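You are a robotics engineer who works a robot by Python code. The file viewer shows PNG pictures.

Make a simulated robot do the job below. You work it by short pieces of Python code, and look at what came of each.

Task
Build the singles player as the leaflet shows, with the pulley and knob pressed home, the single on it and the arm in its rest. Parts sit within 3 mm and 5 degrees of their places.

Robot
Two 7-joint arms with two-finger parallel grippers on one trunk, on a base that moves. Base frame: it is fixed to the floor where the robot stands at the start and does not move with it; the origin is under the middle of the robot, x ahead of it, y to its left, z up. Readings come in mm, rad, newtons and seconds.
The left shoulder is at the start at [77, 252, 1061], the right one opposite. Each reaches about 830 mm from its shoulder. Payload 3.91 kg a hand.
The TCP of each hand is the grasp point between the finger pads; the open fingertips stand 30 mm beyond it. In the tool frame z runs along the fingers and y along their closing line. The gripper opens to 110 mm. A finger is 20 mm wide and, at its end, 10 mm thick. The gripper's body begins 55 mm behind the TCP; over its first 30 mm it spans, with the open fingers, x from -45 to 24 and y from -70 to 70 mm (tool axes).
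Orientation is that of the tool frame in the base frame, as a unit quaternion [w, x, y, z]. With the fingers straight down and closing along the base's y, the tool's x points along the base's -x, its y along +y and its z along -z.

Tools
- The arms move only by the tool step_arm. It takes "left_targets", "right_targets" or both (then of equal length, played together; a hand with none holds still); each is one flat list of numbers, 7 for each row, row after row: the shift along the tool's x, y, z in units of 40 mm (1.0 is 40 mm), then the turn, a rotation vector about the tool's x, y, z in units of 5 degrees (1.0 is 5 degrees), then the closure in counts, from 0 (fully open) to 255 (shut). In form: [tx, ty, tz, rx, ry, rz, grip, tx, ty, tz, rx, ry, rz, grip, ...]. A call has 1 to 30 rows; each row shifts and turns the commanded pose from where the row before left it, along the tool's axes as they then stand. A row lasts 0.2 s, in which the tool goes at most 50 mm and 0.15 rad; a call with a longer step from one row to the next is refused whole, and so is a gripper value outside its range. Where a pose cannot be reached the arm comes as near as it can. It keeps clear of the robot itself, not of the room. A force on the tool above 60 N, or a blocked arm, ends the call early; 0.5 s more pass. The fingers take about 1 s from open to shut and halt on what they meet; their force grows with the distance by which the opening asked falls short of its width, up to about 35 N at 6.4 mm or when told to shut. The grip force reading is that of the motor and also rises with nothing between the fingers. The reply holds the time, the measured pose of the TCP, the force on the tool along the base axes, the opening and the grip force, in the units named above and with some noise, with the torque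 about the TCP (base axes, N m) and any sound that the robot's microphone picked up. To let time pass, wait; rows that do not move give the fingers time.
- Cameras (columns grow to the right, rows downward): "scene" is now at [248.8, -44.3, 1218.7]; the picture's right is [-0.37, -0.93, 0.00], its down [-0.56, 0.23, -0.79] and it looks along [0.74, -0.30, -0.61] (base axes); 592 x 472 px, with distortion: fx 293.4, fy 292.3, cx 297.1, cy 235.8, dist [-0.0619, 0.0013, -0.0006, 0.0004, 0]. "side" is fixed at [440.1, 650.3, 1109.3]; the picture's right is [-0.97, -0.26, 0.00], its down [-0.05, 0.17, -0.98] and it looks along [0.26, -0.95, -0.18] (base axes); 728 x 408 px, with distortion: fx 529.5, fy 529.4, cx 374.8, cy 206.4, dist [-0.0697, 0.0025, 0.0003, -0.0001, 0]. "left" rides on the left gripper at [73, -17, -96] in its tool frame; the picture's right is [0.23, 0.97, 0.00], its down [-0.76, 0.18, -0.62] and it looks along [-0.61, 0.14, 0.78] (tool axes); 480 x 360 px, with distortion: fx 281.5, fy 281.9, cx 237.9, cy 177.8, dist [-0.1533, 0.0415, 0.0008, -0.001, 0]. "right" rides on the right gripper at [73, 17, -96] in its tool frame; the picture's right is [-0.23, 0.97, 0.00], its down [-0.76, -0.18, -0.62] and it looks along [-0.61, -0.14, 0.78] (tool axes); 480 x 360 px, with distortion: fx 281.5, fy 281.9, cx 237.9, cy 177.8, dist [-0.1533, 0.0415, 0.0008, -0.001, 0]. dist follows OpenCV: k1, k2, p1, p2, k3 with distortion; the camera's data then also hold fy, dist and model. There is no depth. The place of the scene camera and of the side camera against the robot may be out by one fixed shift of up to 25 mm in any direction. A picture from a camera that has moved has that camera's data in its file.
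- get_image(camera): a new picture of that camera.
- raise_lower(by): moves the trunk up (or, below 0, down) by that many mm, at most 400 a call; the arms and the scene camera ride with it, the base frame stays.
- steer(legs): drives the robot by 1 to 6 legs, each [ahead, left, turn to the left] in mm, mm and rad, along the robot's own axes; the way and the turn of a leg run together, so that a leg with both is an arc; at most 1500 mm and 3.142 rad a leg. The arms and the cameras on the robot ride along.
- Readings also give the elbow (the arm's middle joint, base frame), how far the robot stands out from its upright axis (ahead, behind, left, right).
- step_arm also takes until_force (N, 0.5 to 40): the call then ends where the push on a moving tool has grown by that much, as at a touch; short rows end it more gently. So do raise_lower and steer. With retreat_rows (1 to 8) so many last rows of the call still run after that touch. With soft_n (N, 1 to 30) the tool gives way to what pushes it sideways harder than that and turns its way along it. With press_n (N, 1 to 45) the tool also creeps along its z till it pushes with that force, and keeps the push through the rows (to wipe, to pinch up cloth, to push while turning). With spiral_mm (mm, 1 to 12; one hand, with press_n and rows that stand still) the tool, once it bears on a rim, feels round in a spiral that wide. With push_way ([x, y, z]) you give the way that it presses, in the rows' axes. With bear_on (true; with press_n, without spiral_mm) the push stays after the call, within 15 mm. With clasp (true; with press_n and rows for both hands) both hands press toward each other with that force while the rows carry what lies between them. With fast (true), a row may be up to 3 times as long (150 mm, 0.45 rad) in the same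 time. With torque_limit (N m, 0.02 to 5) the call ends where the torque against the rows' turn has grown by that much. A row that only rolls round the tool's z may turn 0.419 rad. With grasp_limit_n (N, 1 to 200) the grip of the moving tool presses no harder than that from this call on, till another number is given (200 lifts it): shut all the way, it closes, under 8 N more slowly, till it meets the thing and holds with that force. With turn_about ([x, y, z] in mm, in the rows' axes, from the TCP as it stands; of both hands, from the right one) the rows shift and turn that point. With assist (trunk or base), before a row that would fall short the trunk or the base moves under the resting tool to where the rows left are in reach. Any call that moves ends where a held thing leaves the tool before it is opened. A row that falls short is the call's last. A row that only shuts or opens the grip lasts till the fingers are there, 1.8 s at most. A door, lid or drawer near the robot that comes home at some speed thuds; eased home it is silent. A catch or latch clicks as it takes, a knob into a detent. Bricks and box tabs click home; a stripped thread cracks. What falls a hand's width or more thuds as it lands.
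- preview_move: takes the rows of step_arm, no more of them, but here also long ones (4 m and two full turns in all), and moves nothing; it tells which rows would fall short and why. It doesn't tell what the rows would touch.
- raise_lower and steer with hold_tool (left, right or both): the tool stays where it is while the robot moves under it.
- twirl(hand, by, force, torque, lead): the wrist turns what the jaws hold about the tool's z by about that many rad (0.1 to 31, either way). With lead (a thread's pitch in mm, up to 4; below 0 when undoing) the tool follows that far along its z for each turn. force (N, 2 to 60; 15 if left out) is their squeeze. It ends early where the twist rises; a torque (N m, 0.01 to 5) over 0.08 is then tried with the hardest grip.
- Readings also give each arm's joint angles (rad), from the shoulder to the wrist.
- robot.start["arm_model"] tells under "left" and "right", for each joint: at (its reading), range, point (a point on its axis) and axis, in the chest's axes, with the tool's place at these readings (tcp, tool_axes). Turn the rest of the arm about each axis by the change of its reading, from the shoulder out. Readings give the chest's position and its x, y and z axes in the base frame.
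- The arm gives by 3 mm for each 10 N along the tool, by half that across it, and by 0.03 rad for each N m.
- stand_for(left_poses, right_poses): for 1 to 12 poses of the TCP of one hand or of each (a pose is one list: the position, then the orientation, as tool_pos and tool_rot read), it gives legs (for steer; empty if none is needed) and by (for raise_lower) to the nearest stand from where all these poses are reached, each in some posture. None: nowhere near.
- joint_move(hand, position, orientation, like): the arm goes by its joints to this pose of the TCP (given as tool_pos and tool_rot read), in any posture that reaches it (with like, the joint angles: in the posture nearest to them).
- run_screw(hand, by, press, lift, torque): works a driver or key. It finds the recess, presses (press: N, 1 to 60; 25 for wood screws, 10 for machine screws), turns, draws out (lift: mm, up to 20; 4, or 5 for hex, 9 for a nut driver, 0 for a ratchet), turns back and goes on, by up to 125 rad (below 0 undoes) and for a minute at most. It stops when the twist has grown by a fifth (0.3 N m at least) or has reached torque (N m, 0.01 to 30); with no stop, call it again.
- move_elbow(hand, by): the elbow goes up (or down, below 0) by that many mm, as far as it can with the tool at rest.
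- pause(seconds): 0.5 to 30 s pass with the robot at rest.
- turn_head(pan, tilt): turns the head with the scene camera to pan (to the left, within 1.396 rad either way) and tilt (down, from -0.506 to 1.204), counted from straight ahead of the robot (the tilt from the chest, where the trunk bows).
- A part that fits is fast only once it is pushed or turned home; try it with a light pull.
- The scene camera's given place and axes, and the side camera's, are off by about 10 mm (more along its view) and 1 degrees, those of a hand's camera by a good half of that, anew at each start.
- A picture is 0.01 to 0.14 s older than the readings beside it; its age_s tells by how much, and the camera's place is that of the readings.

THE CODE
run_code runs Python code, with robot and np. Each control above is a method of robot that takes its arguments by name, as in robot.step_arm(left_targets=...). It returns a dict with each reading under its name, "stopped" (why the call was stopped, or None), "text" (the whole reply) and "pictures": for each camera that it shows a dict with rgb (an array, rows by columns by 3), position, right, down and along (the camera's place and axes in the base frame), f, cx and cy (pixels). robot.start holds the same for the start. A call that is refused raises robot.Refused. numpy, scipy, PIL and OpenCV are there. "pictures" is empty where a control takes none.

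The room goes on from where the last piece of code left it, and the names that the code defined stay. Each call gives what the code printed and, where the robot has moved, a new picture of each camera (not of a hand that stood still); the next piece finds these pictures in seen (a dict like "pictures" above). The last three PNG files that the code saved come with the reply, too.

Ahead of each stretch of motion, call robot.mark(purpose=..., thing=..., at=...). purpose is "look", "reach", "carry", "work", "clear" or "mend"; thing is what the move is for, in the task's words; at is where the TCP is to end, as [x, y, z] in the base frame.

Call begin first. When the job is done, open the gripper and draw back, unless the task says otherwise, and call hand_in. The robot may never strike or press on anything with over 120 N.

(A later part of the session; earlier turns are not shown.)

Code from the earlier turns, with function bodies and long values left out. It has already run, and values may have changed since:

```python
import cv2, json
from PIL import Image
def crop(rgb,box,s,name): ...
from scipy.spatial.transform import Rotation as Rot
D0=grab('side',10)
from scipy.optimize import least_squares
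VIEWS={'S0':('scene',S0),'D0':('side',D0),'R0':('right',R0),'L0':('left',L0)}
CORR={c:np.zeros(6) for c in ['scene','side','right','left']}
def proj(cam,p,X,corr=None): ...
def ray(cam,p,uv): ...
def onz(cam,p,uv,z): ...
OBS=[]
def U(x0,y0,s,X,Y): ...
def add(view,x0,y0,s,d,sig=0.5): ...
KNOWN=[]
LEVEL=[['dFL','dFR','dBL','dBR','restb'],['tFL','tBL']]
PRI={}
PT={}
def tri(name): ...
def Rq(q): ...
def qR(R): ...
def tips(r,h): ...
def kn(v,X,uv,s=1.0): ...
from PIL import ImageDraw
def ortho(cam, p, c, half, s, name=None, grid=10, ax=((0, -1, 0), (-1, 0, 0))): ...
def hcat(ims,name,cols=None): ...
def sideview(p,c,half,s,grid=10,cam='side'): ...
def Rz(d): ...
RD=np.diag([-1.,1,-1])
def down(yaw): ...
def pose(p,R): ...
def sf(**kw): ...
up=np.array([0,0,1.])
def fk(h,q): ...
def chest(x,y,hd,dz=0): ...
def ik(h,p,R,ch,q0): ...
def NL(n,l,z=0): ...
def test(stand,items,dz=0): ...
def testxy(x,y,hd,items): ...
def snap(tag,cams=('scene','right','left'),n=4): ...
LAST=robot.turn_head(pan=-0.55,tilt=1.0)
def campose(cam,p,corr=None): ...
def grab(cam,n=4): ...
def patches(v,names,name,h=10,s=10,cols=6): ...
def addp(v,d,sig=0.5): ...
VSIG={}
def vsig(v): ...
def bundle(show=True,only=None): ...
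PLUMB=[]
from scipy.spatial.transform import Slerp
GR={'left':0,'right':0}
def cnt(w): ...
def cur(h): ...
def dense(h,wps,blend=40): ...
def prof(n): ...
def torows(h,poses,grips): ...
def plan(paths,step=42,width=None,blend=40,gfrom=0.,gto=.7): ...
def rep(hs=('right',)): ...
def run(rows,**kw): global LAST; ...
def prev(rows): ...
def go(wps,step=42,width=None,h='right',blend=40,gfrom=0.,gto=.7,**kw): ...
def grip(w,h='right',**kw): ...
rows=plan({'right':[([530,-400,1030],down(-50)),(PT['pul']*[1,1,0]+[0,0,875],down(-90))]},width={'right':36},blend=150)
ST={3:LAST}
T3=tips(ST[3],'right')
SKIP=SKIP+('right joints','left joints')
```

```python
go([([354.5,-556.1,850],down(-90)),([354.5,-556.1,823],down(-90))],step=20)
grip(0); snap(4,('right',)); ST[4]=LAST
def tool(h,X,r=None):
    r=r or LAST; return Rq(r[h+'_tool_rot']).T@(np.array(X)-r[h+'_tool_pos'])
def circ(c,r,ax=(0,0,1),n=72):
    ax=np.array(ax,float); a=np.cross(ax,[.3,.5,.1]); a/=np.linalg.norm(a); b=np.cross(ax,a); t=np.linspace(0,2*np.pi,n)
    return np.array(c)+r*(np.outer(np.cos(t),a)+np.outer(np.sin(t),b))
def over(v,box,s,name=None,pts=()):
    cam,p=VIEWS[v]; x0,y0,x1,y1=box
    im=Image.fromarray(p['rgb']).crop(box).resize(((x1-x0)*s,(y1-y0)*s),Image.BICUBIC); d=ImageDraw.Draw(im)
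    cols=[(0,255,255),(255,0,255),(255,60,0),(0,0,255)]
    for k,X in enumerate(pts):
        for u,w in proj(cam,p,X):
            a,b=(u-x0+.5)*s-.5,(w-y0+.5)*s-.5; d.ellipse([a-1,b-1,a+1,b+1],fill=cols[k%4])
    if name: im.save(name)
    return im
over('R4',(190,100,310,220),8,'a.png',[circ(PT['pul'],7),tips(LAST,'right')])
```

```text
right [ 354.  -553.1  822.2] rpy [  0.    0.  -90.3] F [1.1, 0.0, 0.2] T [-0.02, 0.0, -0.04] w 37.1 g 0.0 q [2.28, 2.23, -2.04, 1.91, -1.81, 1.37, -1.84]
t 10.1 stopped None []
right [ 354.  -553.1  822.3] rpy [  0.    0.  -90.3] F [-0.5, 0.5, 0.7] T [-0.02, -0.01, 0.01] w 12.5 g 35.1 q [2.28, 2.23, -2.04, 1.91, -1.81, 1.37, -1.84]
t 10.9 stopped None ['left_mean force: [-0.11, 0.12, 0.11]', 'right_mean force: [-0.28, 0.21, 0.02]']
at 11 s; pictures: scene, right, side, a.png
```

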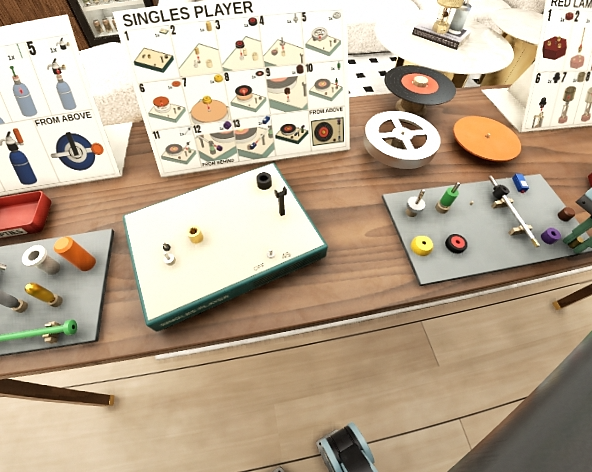

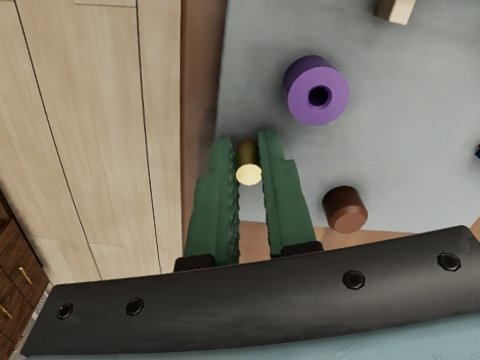

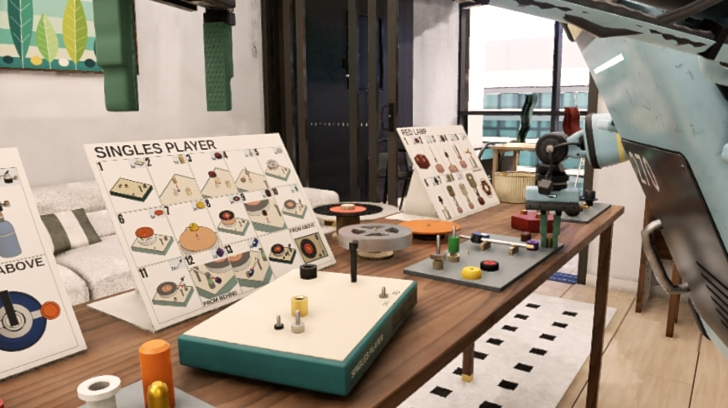

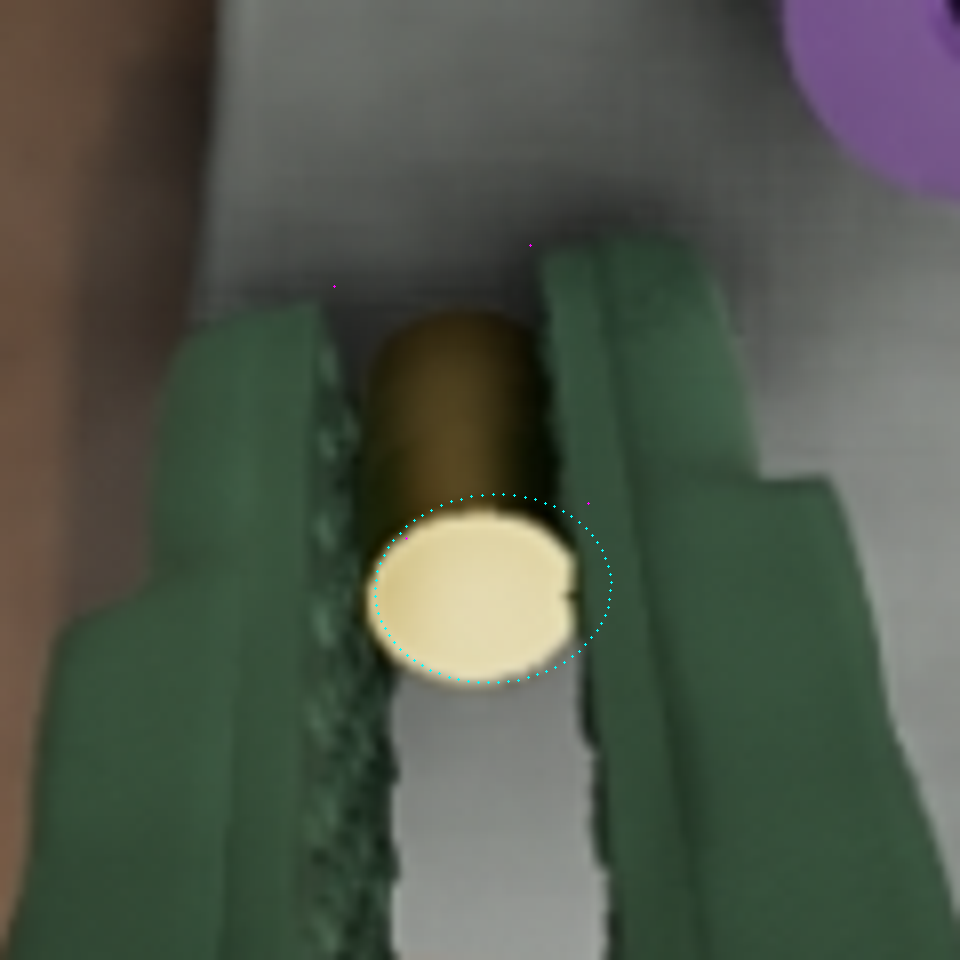

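```python
print(LAST['text'])
patches('R4',['pur','knob','tBR'],'a.png',h=30,s=7,cols=3)
X=onz(*VIEWS['R4'],U(190,100,8,479,597),PT['pul'][2]); print(X,tool('right',X))
```

```text
time_s: 10.9
left_tool_pos: [694.2, 292.2, 1118.5]
left_tool_rot: [0.0, 0.006, 1.0, -0.001]
left_ft_force: [0.1, 0.2, 0.2]
left_mean force: [-0.11, 0.12, 0.11]
left_ft_torque: [0.02, 0.01, 0.01]
left_width: 110.0
left_grip_force: 0.1
left_joint angles: [2.135, 0.675, -1.185, 1.681, -1.435, 2.004, -2.091]
left_elbow: [534.8, 518.4, 1174.5]
right_tool_pos: [354.0, -553.1, 822.3]
right_tool_rot: [0.0, 0.709, 0.705, 0.0]
right_ft_force: [-0.5, 0.5, 0.7]
right_mean force: [-0.28, 0.21, 0.02]
right_ft_torque: [-0.02, -0.01, 0.01]
right_width: 12.5
right_grip_force: 35.1
right_joint angles: [2.283, 2.232, -2.039, 1.911, -1.806, 1.368, -1.838]
right_elbow: [74.5, -447.7, 1080.2]
right joints allow a turn about the tool's z of: [5.061, -1.222]
trunk travel left (down, up): [-402.0, 113.0]
robot x, y, heading: [187.3, 84.8, -0.009]
stands out: [552.0, 290.0, 515.0, 682.0]
chest position: [234.6, 82.8, 1147.2]
chest axes: [[0.8936, -0.009, -0.4487], [0.0101, 0.9999, 0.0], [0.4487, -0.0045, 0.8937]]
head pan, tilt: [-0.548, 1.0]
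[ 353.6 -556.2  809.3] [-3.1 -0.4 13. ]
at 11 s; pictures: a.png
```

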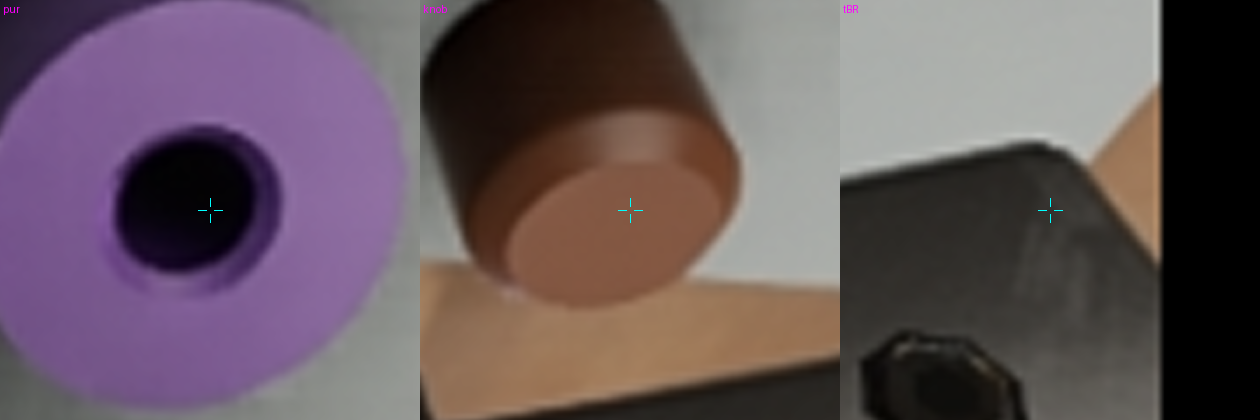

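```python
addp('R4',dict(pur=(191,212),knob=(615,236)),0.4)
bundle(only=('pul','pur','knob','tBR','tFL','mtip','itip','bear','dFL'))
X=onz(*VIEWS['R4'],U(190,100,8,479,597),PT['pul'][2]); print(X,tool('right',X))
Rp=down(-5); off=np.array([-3.1,0,36]); tgt=PT['mtip']+up*22-Rp@off
robot.mark(purpose='carry',thing='pulley',at=(tgt-up*34).tolist())
p,R=cur('right')
go([(p+up*130,R),([tgt[0]-20,tgt[1]-40,985],down(-12)),(tgt,Rp)],blend=70)
snap(5,('right','scene','side')); ST[5]=LAST
patches('R5',['mtip','itip','bear','dFL','dBL','ktip'],'a.png',h=25,s=7,cols=3)
p,R=cur('right'); B=p+R@off
over('R5',(120,30,360,210),6,'b.png',[circ(B,6.5),[PT['mtip'],PT['itip'],PT['bear']]])
over('D5',(250,255,330,340),12,'c.png',[circ(B,6.5),[PT['mtip'],PT['itip'],PT['bear']]])
```

```text
S0 rms 0.22 [-1.3  1.7 -1.5] [] | D0 rms 0.26 [ 0. -0. -0.] [] | R0 rms 0.25 [-0.4 -0.3  0.8] [] | L0 rms 0.27 [ 0.  -0.7  0.6] [] | S2 rms 0.17 [ 3.8 -1.7 -1.6] [] | R2 rms 0.16 [-0.   0.1 -0. ] [] | R3 rms 0.10 [-0.1  0.2  0. ] [] | R4 rms 0.10 [ 0.4 -0.1 -0.1] [] | 
scene [-9.4 -0.8 27.6] [-0.66, 0.15, -0.88] sd [4.3 4.3 4.4]
side [-1.2 21.2  9.9] [0.03, 0.53, 0.26] sd [0.8 0.9 2.9]
right [-3.5 -4.1 -0.1] [0.38, -0.21, 0.22] sd [0.5 0.5 0.7]
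left [-0.2 -2.1 -5.5] [0.03, -0.23, -0.27] sd [1.  0.9 0.7]
dFL [607.6 150.4 827.2] [1.  1.1 1.1]
bear [702.1  38.8 850. ] [1.2 1.  1.2]
mtip [709.4  87.9 843.6] [1.3 1.2 1.2]
itip [682.5  90.1 853. ] [1.3 1.2 1.2]
tFL [ 453.4 -246.8  786.8] [0.7 0.9 1.4]
pur [ 390.1 -526.1  806.5] [0.5 0.8 1.4]
pul [ 354.  -555.6  810.1] [0.6 1.1 1.6]
knob [ 403.2 -607.1  806.2] [0.9 2.7 2.2]
tBR [ 502.1 -671.   786.8] [1.4 2.  1.4]
[ 354.3 -555.6  810.1] [-2.5  0.3 12.2]
right [703.4  88.1 904.4] rpy [-0.1 -0.2 -5. ] F [-0.5, 0.5, 0.5] T [-0.01, 0.03, 0.0] w 12.5 g 35.0 q [2.02, 0.15, -1.68, 1.43, -1.58, 1.46, -1.79]
t 16.1 stopped None []
at 16 s; pictures: scene, right, side, a.png, b.png, c.png
```

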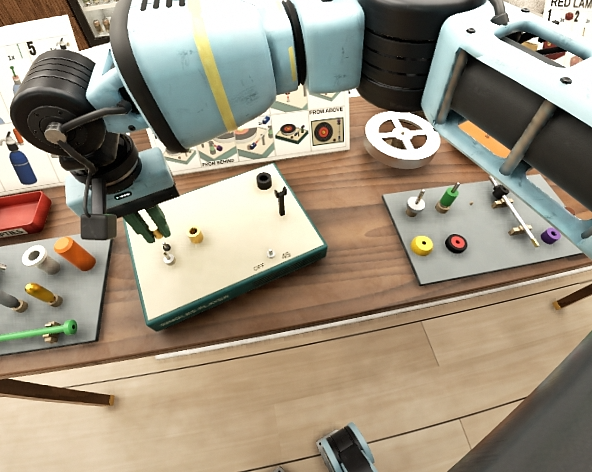

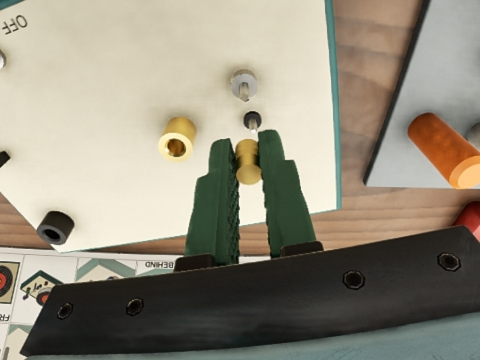

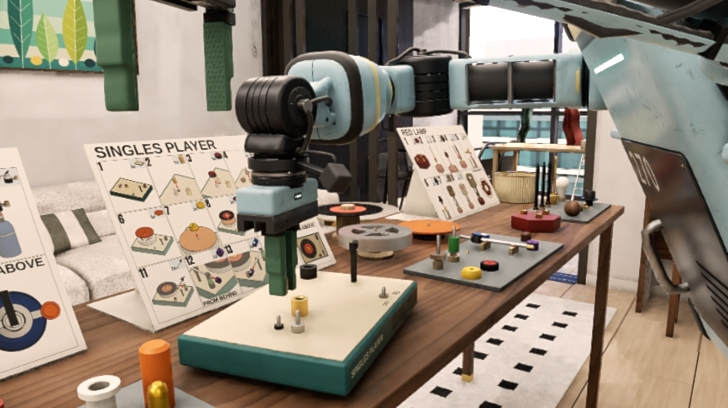

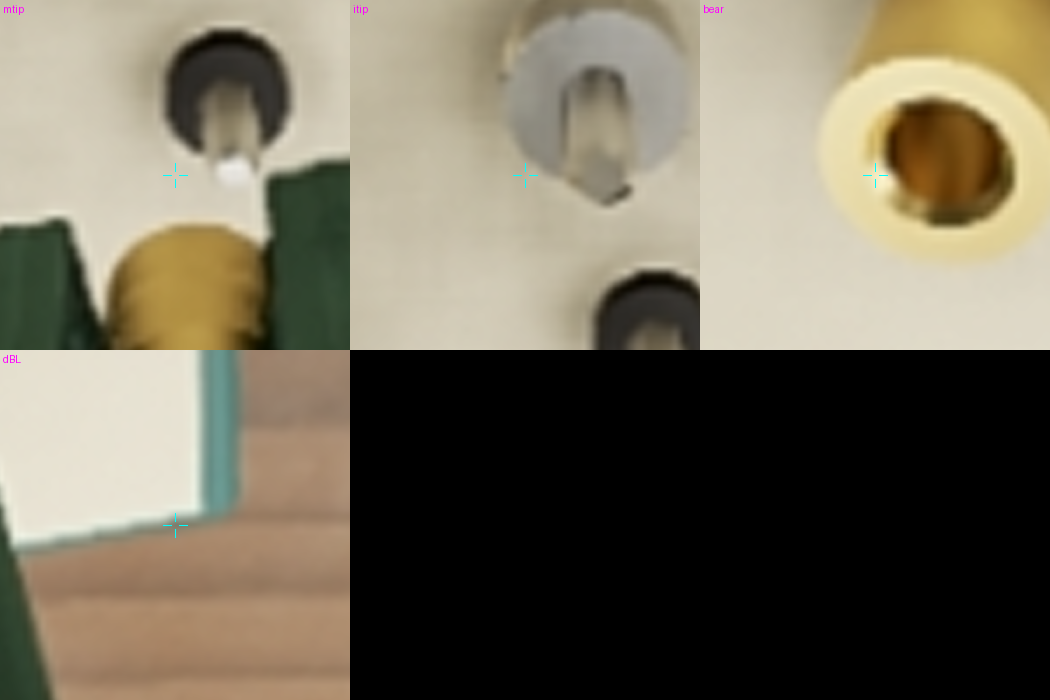

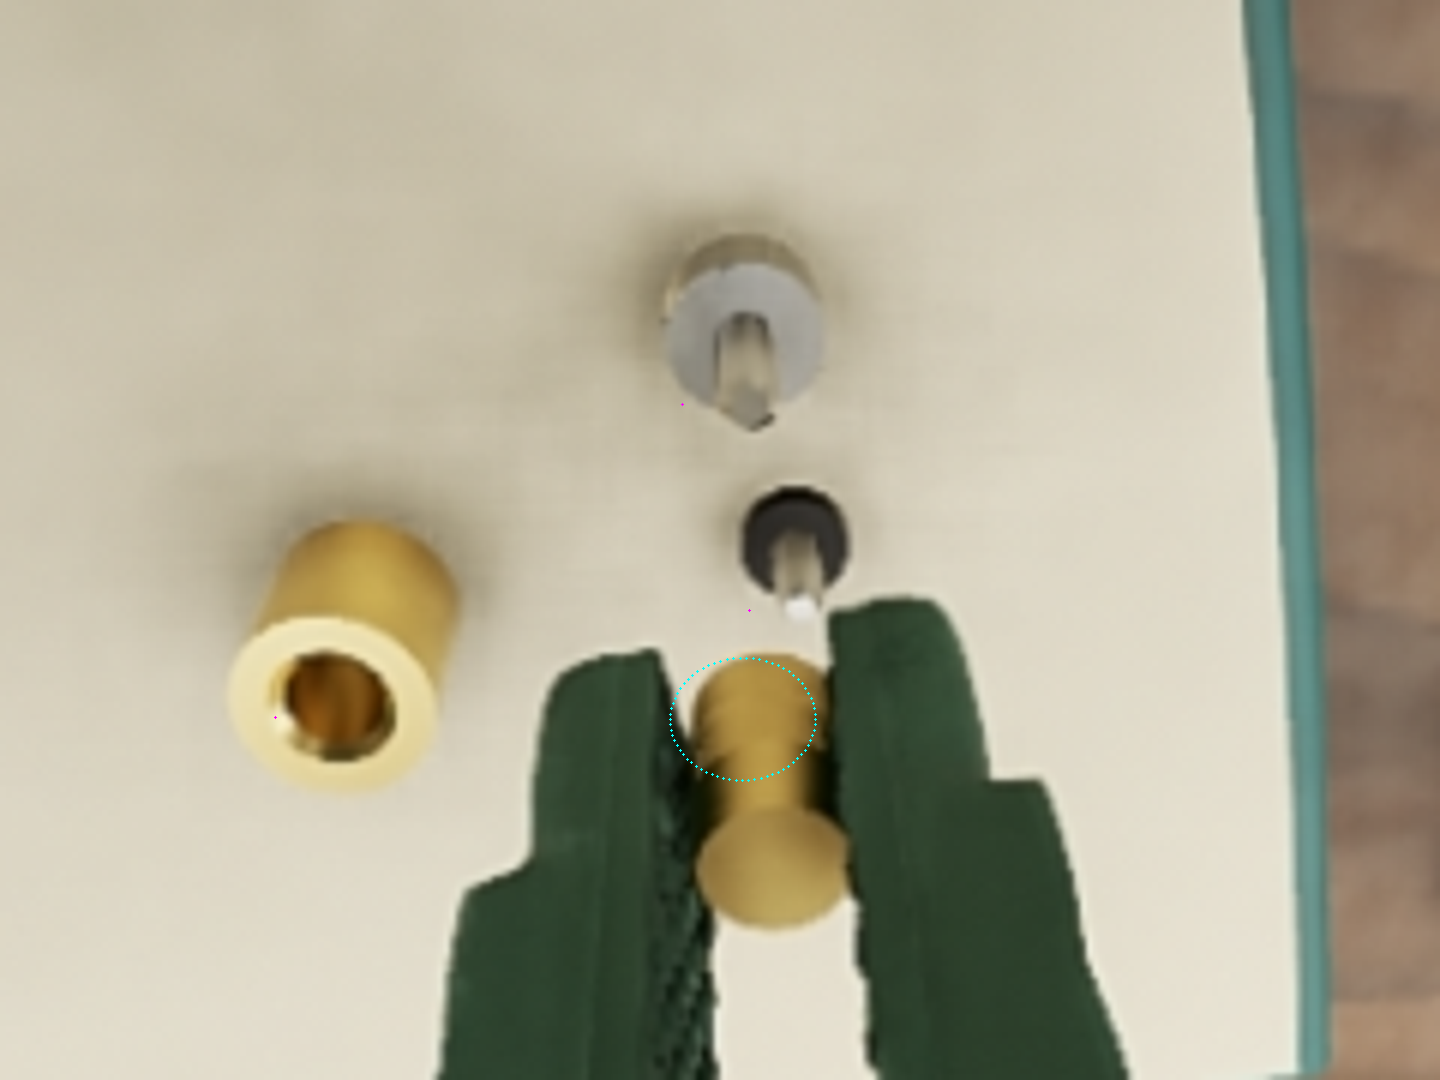

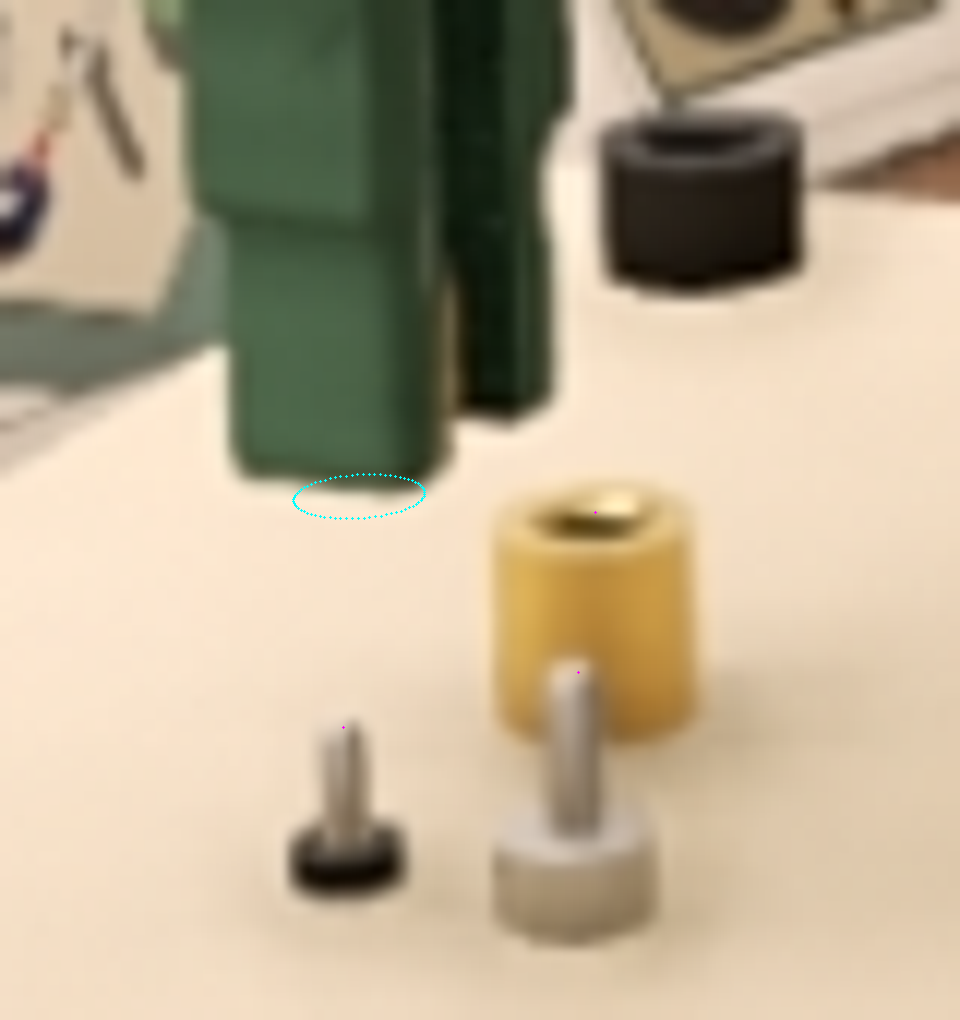

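```python
ST[0]=robot.start
for k in(0,3,4,5):
    p=VIEWS['R%d'%k][1]; r=ST[k]; campose('right',p)
    print(k,tool('right',p['position'],r).round(2).tolist(),Rot.from_matrix(Rq(r['right_tool_rot']).T@p['_R']).as_euler('xyz',degrees=True).round(2).tolist(),p['position'])
print(seen['right']['position'],LAST['pictures'].keys())
for r in(ST[0],ST[3],ST[4],ST[5]):
    for h in('right','left'):
        if h in r['pictures']:
            p=dict(r['pictures'][h]); campose(h,p); print(h,tool(h,p['position'],r).round(2).tolist(),Rot.from_matrix(Rq(r[h+'_tool_rot']).T@p['_R']).as_euler('xyz',degrees=True).round(2).tolist())
print([robot.get_image(camera='right')['pictures']['right']['position'] for i in range(3)])
```

```text
0 [73.9, 16.7, -95.7] [-38.55, 0.11, 103.22] [ 330.1 -137.7 1201.8]
3 [73.72, 16.28, -95.25] [-38.58, -0.11, 103.09] [ 373.  -479.6  969.6]
4 [73.09, 15.69, -95.9] [-38.43, 0.07, 103.09] [ 370.1 -480.1  918.2]
5 [72.67, 18.88, -94.63] [-38.48, -0.06, 103.14] [632.3 113.5 998.7]
[632.3 113.5 998.7] dict_keys([])
right [73.9, 16.7, -95.7] [-38.55, 0.11, 103.22]
left [72.93, -15.95, -94.7] [-38.64, -0.11, 76.97]
[array([632.3, 113.5, 998.7]), array([632.3, 113.5, 998.7]), array([632.3, 113.5, 998.7])]
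at 16 s; pictures: none, as the robot has not moved
```

```python
for i in range(3):
    LAST=robot.pause(seconds=0.5); p=dict(robot.get_image(camera='right')['pictures']['right']); campose('right',p)
    print(LAST['time_s'],LAST['right_tool_pos'],LAST['right_tool_rot'],p['position'],tool('right',p['position']).round(2).tolist(),LAST['chest position'],LAST['left_tool_pos'])
snap(6,('right','side')); ST[6]=LAST
a=cv2.cvtColor(VIEWS['R5'][1]['rgb'],cv2.COLOR_RGB2GRAY)[50:128,140:280].astype(np.float32); b=cv2.cvtColor(VIEWS['R6'][1]['rgb'],cv2.COLOR_RGB2GRAY)[50:128,140:280].astype(np.float32)
print(cv2.findTransformECC(a,b,np.eye(2,3,dtype=np.float32),cv2.MOTION_TRANSLATION)[1].round(2).tolist())
patches('R6',['mtip','itip','bear','dBL','sock','dBR','restb'],'a.png',h=25,s=7,cols=4)
```

```text
16.6 [703.2, 88.1, 904.6] [0.001, 0.044, 0.999, -0.001] [632.1 113.4 998.9] [72.85, 18.77, -94.49] [234.5, 82.8, 1147.5] [694.2, 292.2, 1118.5]
17.1 [703.2, 88.0, 904.6] [0.001, 0.044, 0.999, -0.001] [632.1 113.3 998.9] [72.85, 18.77, -94.49] [234.5, 82.8, 1147.5] [694.2, 292.3, 1118.5]
17.6 [703.2, 88.0, 904.6] [0.001, 0.044, 0.999, -0.001] [632.1 113.3 998.9] [72.85, 18.77, -94.49] [234.5, 82.8, 1147.5] [694.2, 292.3, 1118.5]
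[[1.0, 0.0, -0.9800000190734863], [0.0, 1.0, 0.4699999988079071]]
at 18 s; pictures: scene, side, a.png
```

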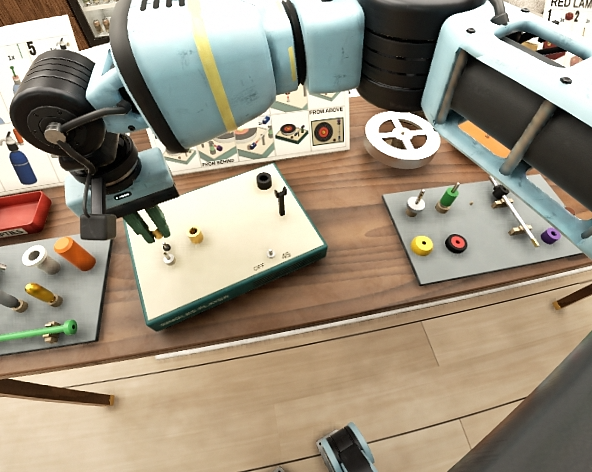

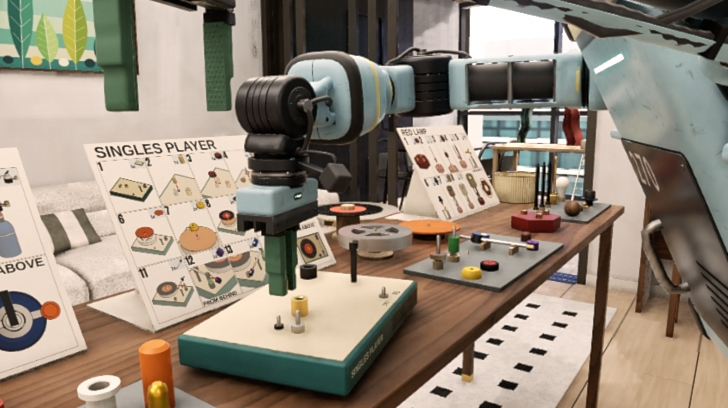

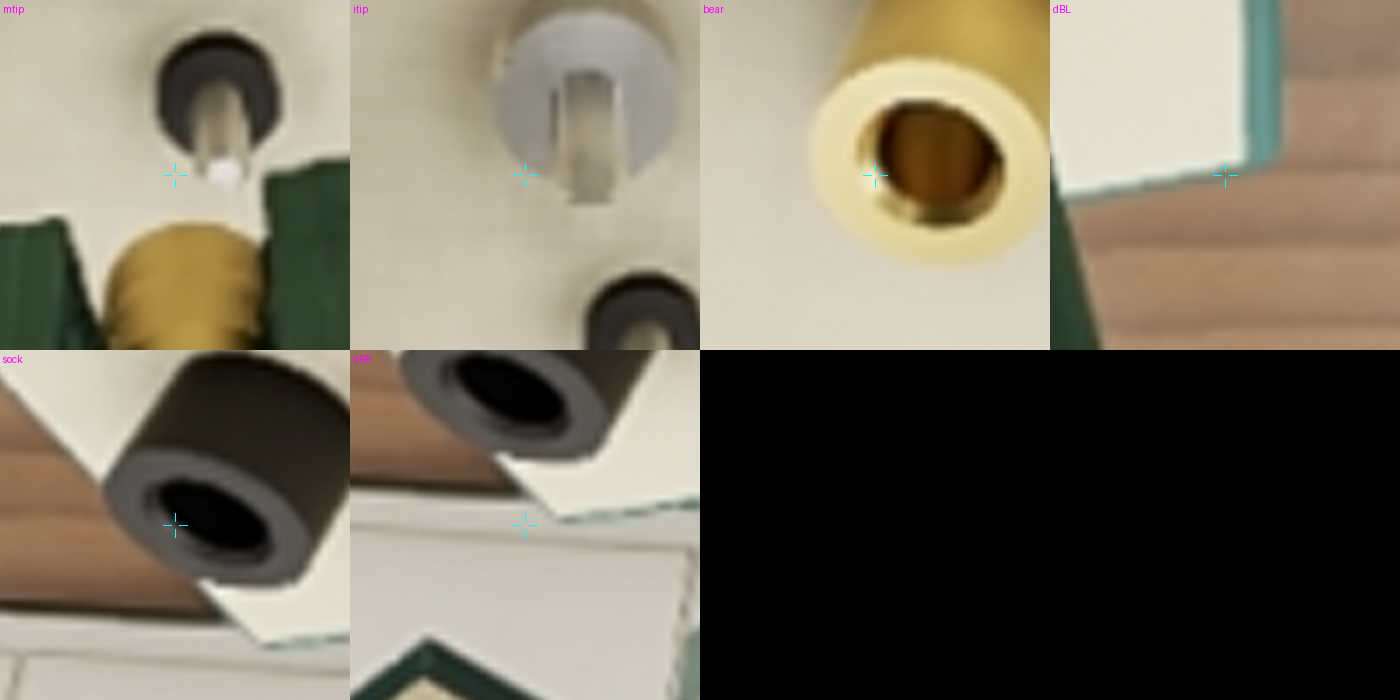

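```python
CT={'right':(np.array([73,17,-96.]),Rot.from_euler('xyz',[-38.5,0,103.13],degrees=True).as_matrix()),'left':(np.array([73,-17,-96.]),Rot.from_euler('xyz',[-38.5,0,76.87],degrees=True).as_matrix())}
def vtool(v,corrected=True):
    h,p=VIEWS[v]; campose(h,p); w=p.get('_v',np.zeros(6)) if corrected else np.zeros(6)
    R=Rot.from_rotvec(w[3:]).as_matrix()@p['_R']@CT[h][1].T
    return np.array(p['position'])+w[:3]-R@CT[h][0],R
def W(v,x,corrected=True):
    p,R=vtool(v,corrected); return p+np.asarray(x,float)@R.T
def T(v,X):
    p,R=vtool(v); return (np.asarray(X,float)-p)@R
def ontool(v,uv,z):
    t,d=ray(*VIEWS[v],uv); p,R=vtool(v); t=R.T@(t-p); d=R.T@d; return t+d*(z-t[2])/d[2]
KNOWN[:]=[(k[0],k[1],k[2],2.0) for k in KNOWN if k[0][0] in 'SD']
a=9.3
for v,x,uv in [('R0',(a,-55,30),U(0,60,6,857,580)),('R0',(-a,-55,30),U(0,60,6,942,745)),('R0',(a,55,30),U(260,110,7,655,25)),('R0',(-a,55,30),U(260,110,7,652,250)),
  ('L0',(a,-55,30),U(0,60,7,950,340)),('L0',(-a,-55,30),U(0,60,7,943,565)),('L0',(a,55,30),U(300,120,8,325,256)),('L0',(-a,55,30),U(300,120,8,208,462)),
  ('R3',(a,-18.8,30),U(0,0,3,621,429)),('R3',(-a,-18.8,30),U(0,0,3,651,510)),('R3',(a,18.8,30),U(0,0,3,844,382)),
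  ('R4',(a,-7,30),U(190,100,8,318,300)),('R4',(a,7,30),U(190,100,8,540,253))]: kn(v,W(v,x,False),uv,0.7)
addp('R6',dict(mtip=(225,174),itip=(591,184),bear=(931,163),dBL=(1245,162),sock=(209,520),dBR=(560,520)),0.4)
VSIG.clear()
def vsig(v): return VSIG.get(v) or {'S':(6,.006),'D':(.01,1e-5)}.get(v[0],(1.5,.003))
bundle()
for v in('R3','R4','R6'): print(v,vtool(v)[0],ST[int(v[1:])]['right_tool_pos'])
print('pul in tool',T('R4',PT['pul']),ontool('R6',U(120,30,6,775,868),T('R4',PT['pul'])[2]),'tray',T('R4',PT['tBR']),'pin',T('R6',PT['mtip']))
top=ontool('R6',U(120,30,6,775,868),T('R4',PT['pul'])[2]); off=top+[0,0,23]
fing=[W('R6',[sx*10,sy,z]) for sx in(-1,1) for sy in(-7,7) for z in np.arange(10,31,2)]
over('R6',(200,70,300,200),8,'b.png',[circ(W('R6',off),6.5),circ(W('R6',top),6.5),[PT['mtip'],PT['itip'],PT['bear']]])
over('D6',(250,255,330,340),12,'c.png',[circ(W('R6',off),6.5),[PT['mtip'],PT['itip'],PT['bear']],fing])
```

```text
S0 rms 0.24 [-1.4  1.3 -1.3] [] | D0 rms 0.25 [ 0. -0. -0.] [] | R0 rms 0.25 [-0.4  0.1  0.7] [] | L0 rms 0.41 [-0.2  0.   1.3] [('itip', [0.1, 1.2])] | S2 rms 0.17 [ 3.8 -1.4 -1.7] [] | R2 rms 0.19 [0.2 0.8 0.4] [] | R3 rms 0.10 [ 0.5  0.7 -0. ] [] | R4 rms 0.08 [ 1.6 -0.2 -1.2] [] | R6 rms 0.16 [-1.6 -2.   2.3] [] | 
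scene [-9.4 -0.7 27. ] [-0.7, 0.06, -0.88] sd [4.4 4.4 4.4]
side [-1.8 21.7  7.3] [0.02, 0.51, 0.27] sd [1.4 1.3 3. ]
right [-4.8 -4.5 -0.4] [0.35, -0.01, 0.25] sd [0.4 0.6 0.5]
left [ 0.4 -2.2 -4. ] [0.06, -0.24, -0.27] sd [1.  0.9 0.6]
dFL [608.  152.1 826.4] [1.1 1.2 1.2]
dFR [ 584.9 -134.8  826.3] [1.  0.9 1.2]
dBR [ 791.7 -151.9  826.2] [1.7 1.2 1.3]
dBL [815.  135.5 826.1] [1.8 1.4 1.3]
bear [702.4  40.3 849.1] [1.3 1.1 1.3]
sock [ 750.  -111.4  844.6] [1.5 1.1 1.3]
mtip [710.2  89.5 842.9] [1.3 1.2 1.3]
itip [683.7  91.9 852.5] [1.2 1.1 1.3]
ktip [612.7 -50.4 841.4] [1.1 1.  1.2]
restb [ 673.5 -105.3  826.4] [1.3 1.1 1.2]
tBL [ 638.8 -318.2  785.8] [1.4 1.3 1.4]
tFL [ 453.6 -246.5  785.8] [0.9 1.  1.4]
yel [ 506.6 -296.6  803.1] [1.  1.1 1.5]
idl [ 476.6 -352.6  801.6] [1.  1.4 1.6]
pur [ 390.3 -525.2  806.1] [1.  1.3 1.5]
pul [ 354.1 -554.8  809.5] [1.1 1.6 1.7]
knob [ 403.5 -605.8  805.8] [1.3 3.1 2.2]
sptip [ 573.8 -334.2  854.8] [1.1 1.3 1.5]
pitip [ 551.  -396.3  860.2] [1.1 1.5 1.5]
peg [ 527.3 -455.5  796. ] [1.3 1.9 1.8]
plat [ 722.6 -430.2  837.1] [1.8 2.  1.9]
matp [ 638.8 -634.9  813.3] [2.  3.3 2.2]
sinp [ 834.7 -585.7  858. ] [2.7 3.5 2.3]
hub [ 509.3 -518.6  816.1] [1.9 4.1 3.7]
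afront [ 390.7 -469.   808.8] [1.1 2.  1.9]
arear [ 551.8 -533.   807.1] [1.6 2.7 2.1]
tBR [ 503.4 -671.4  785.8] [1.8 2.4 1.5]
R3 [ 356.8 -551.7  873.4] [357.2, -553.1, 874.1]
R4 [ 354.5 -553.1  820.8] [354.0, -553.1, 822.3]
R6 [702.1  87.8 905.5] [703.2, 88.0, 904.6]
pul in tool [-1.8 -0.4 11.3] [-1.5 -0.1 11.3] tray [-117.7  149.3   35. ] pin [-7.7  2.5 62.6]
at 18 s; pictures: b.png, c.png
```

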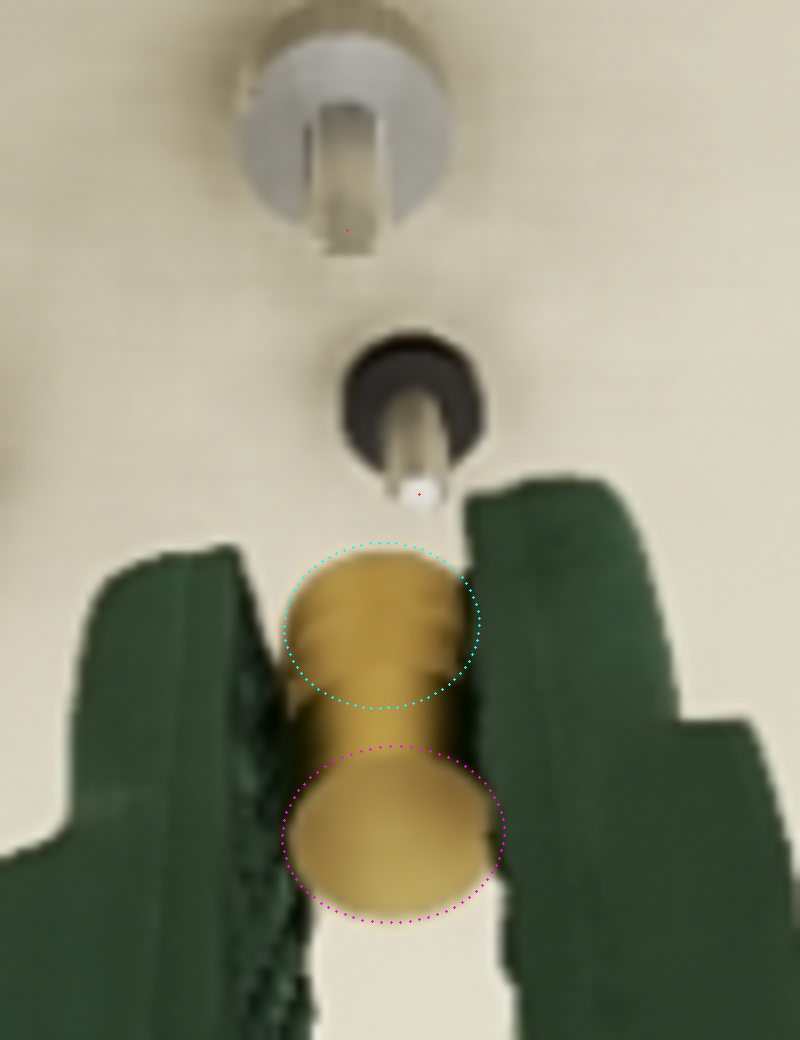

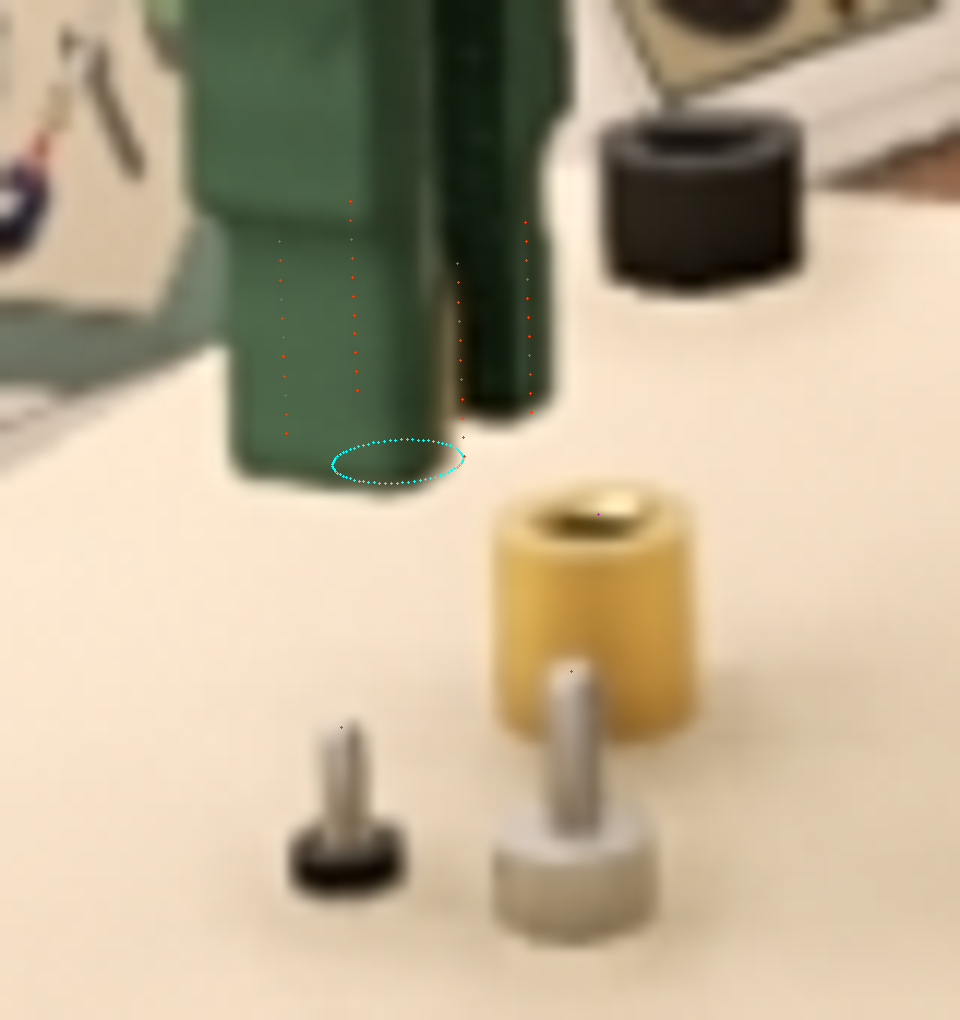

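```python
def rel(d,n=None,rot=(0,0,0),h='right',width=None,still=0,**kw):
    d=np.array(d,float); n=n or max(1,int(np.ceil(np.linalg.norm(d)/10))); g=GR[h] if width is None else cnt(width)
    return run({h+'_targets':[float(a) for a in (list(d/n/40)+list(np.array(rot)/5/n)+[g])*n+([0]*6+[g])*still]},**kw)
def locate(v):
    cam,p=VIEWS[v]; ob=[o for o in OBS if o[0]==v and o[1] in PT]; X=np.array([PT[o[1]] for o in ob]); UV=np.array([o[2] for o in ob]); sg=np.array([o[3] for o in ob])[:,None]; a,b=vsig(v)
    def f(w):
        c=dict(CORR); c[id(p)]=w; return np.concatenate([((proj(cam,p,X,c)-UV)/sg).ravel(),w[:3]/a/1.5,w[3:]/b])
    s=least_squares(f,np.zeros(6),x_scale=[1,1,1,.003,.003,.003]); p['_v']=s.x; print(v,'offset',s.x[:3],np.degrees(s.x[3:]).round(2).tolist(),'res',(proj(cam,p,X)-UV).ravel())
rel([-6.0,2.6,23],n=4,still=1)
snap(7,('right','side')); ST[7]=LAST
VIEWS['R7'][1]['_v']=VIEWS['R6'][1]['_v'].copy()
print(vtool('R7')[0],T('R7',PT['mtip']))
patches('R7',['mtip','itip','bear','dBL','sock','dBR','restb'],'a.png',h=25,s=7,cols=4)
fing=[W('R7',[sx*10,sy,z]) for sx in(-1,1) for sy in(-7,7) for z in np.arange(10,31,2)]
over('D7',(250,270,330,345),12,'c.png',[circ(W('R7',off),6.2),[PT['mtip'],PT['itip'],PT['bear']],fing])
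```

```text
right [712.3  90.5 877.7] rpy [-0.1 -0.1 -5. ] F [0.0, 0.2, -0.6] T [-0.01, -0.02, -0.05] w 12.5 g 35.0 q [1.98, 0.13, -1.7, 1.37, -1.6, 1.42, -1.82]
t 18.8 stopped None []
[709.9  89.6 879.5] [-0.2 -0.  36.6]
at 19 s; pictures: scene, right, side, a.png, c.png
```

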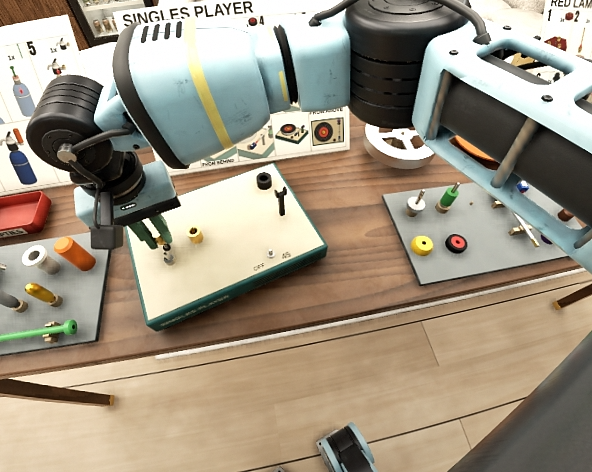

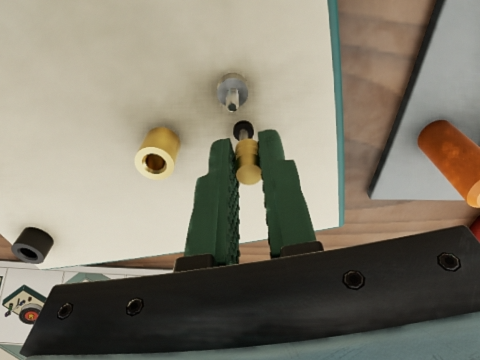

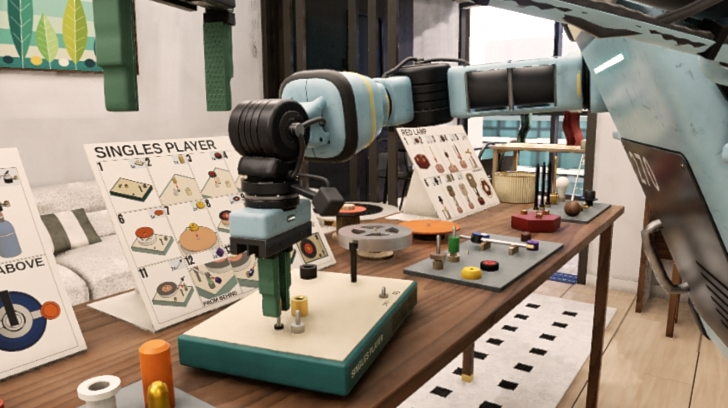

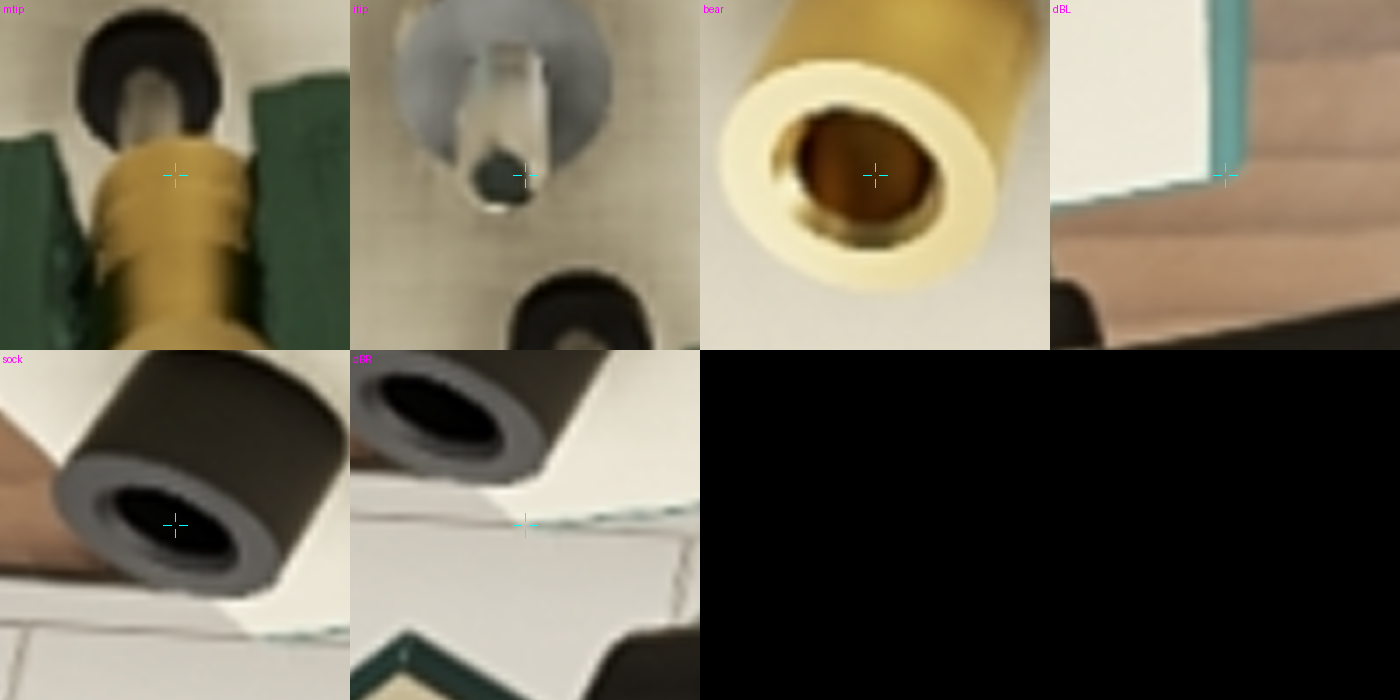

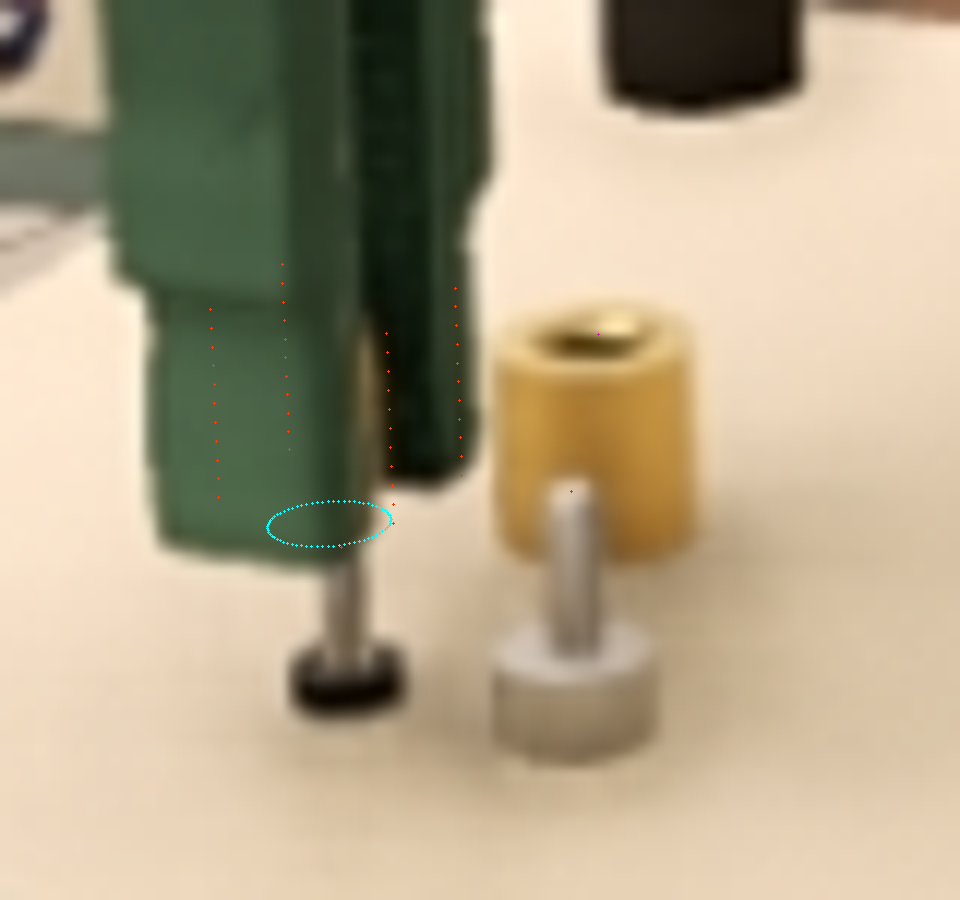

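```python
addp('R7',dict(itip=(503,179),bear=(858,176),dBL=(1210,178),sock=(168,525),dBR=(526,526)),0.4)
bundle(only=('mtip','itip','bear'))
print(vtool('R7')[0],T('R7',PT['mtip']),vtool('R6')[0],'pul in tool',T('R4',PT['pul']),ontool('R6',U(120,30,6,775,868),T('R4',PT['pul'])[2]))
```

```text
S0 rms 0.25 [-1.5  1.3 -1.3] [] | D0 rms 0.26 [ 0. -0. -0.] [] | R0 rms 0.25 [-0.4  0.1  0.4] [] | L0 rms 0.42 [-0.1  0.2  1.2] [('itip', [0.2, 1.2])] | S2 rms 0.18 [ 3.9 -1.3 -1.7] [] | R2 rms 0.20 [0.2 0.9 0.3] [] | R3 rms 0.11 [ 0.6  0.5 -0.1] [] | R4 rms 0.08 [ 1.6 -0.4 -1.2] [] | R6 rms 0.12 [-1.1 -1.9  1.6] [] | R7 rms 0.16 [-0.8 -0.1  2. ] [] | 
scene [-9.5 -0.5 27.1] [-0.67, 0.07, -0.88] sd [4.4 4.4 4.4]
side [-1.9 21.8  5.9] [0.01, 0.49, 0.26] sd [1.4 1.3 2.6]
right [-4.7 -4.6 -0.4] [0.3, -0.03, 0.25] sd [0.4 0.5 0.5]
left [ 0.4 -2.3 -4. ] [0.05, -0.22, -0.27] sd [1.  0.8 0.6]
bear [702.9  40.4 848.4] [1.  0.9 1.2]
mtip [710.8  89.6 842.3] [1.1 0.9 1.2]
itip [684.3  92.1 851.9] [1.  0.9 1.3]
[710.6  91.3 879.2] [-0.3 -1.6 36.9] [702.6  87.9 904.8] pul in tool [-2.  -0.4 11.6] [-1.8 -0.1 11.6]
at 19 s; pictures: none, as the robot has not moved
```

```python
robot.mark(purpose='work',thing='pulley',at=[709,89.6,865])
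rel([1.3,-1.4,0.8],n=1,still=1)
rel([0,0,0],n=8,press_n=22,spiral_mm=3)
snap(8,('right','side')); ST[8]=LAST
VIEWS['R8'][1]['_v']=VIEWS['R7'][1]['_v'].copy()
print(vtool('R8')[0],T('R8',PT['mtip']))
over('R8',(200,70,300,200),8,'b.png',[circ(W('R8',off),6.5),circ(W('R8',top),6.5),[PT['mtip'],PT['itip'],PT['bear']]])
over('D8',(250,270,330,345),12,'c.png',[circ(W('R8',off),6.2),[PT['mtip'],PT['itip'],PT['bear']]])
```

```text
right [709.2  89.1 876.9] rpy [-0.1 -0.2 -5. ] F [-1.1, -0.6, 0.5] T [0.01, 0.03, -0.02] w 12.5 g 35.0 q [1.97, 0.13, -1.7, 1.38, -1.61, 1.42, -1.81]
t 19.4 stopped None []
right [708.9  90.2 864. ] rpy [-0.   0.2 -4.6] F [-1.0, 0.8, -0.4] T [0.0, 0.01, 0.04] w 12.5 g 35.0 q [1.95, 0.13, -1.71, 1.37, -1.62, 1.41, -1.83]
t 21.8 stopped stopped in row 8 (right hand): it sank and bears again, or is held from two sides; the commanded pose is now the measured one ['left_mean force: [0.04, 0.03, 0.13]', 'right_mean force: [-0.4, -0.24, 5.04]', 'the right tool went since the first touch: [0.2, 0.1, -0.8]', 'heard: snap', 'stopped in row 8 (right hand): it sank and bears again, or is held from two sides; the commanded pose is now the measured one']
[707.6  90.8 865.6] [-3.4 -1.  23.3]
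at 22 s; pictures: scene, right, side, b.png, c.png
```

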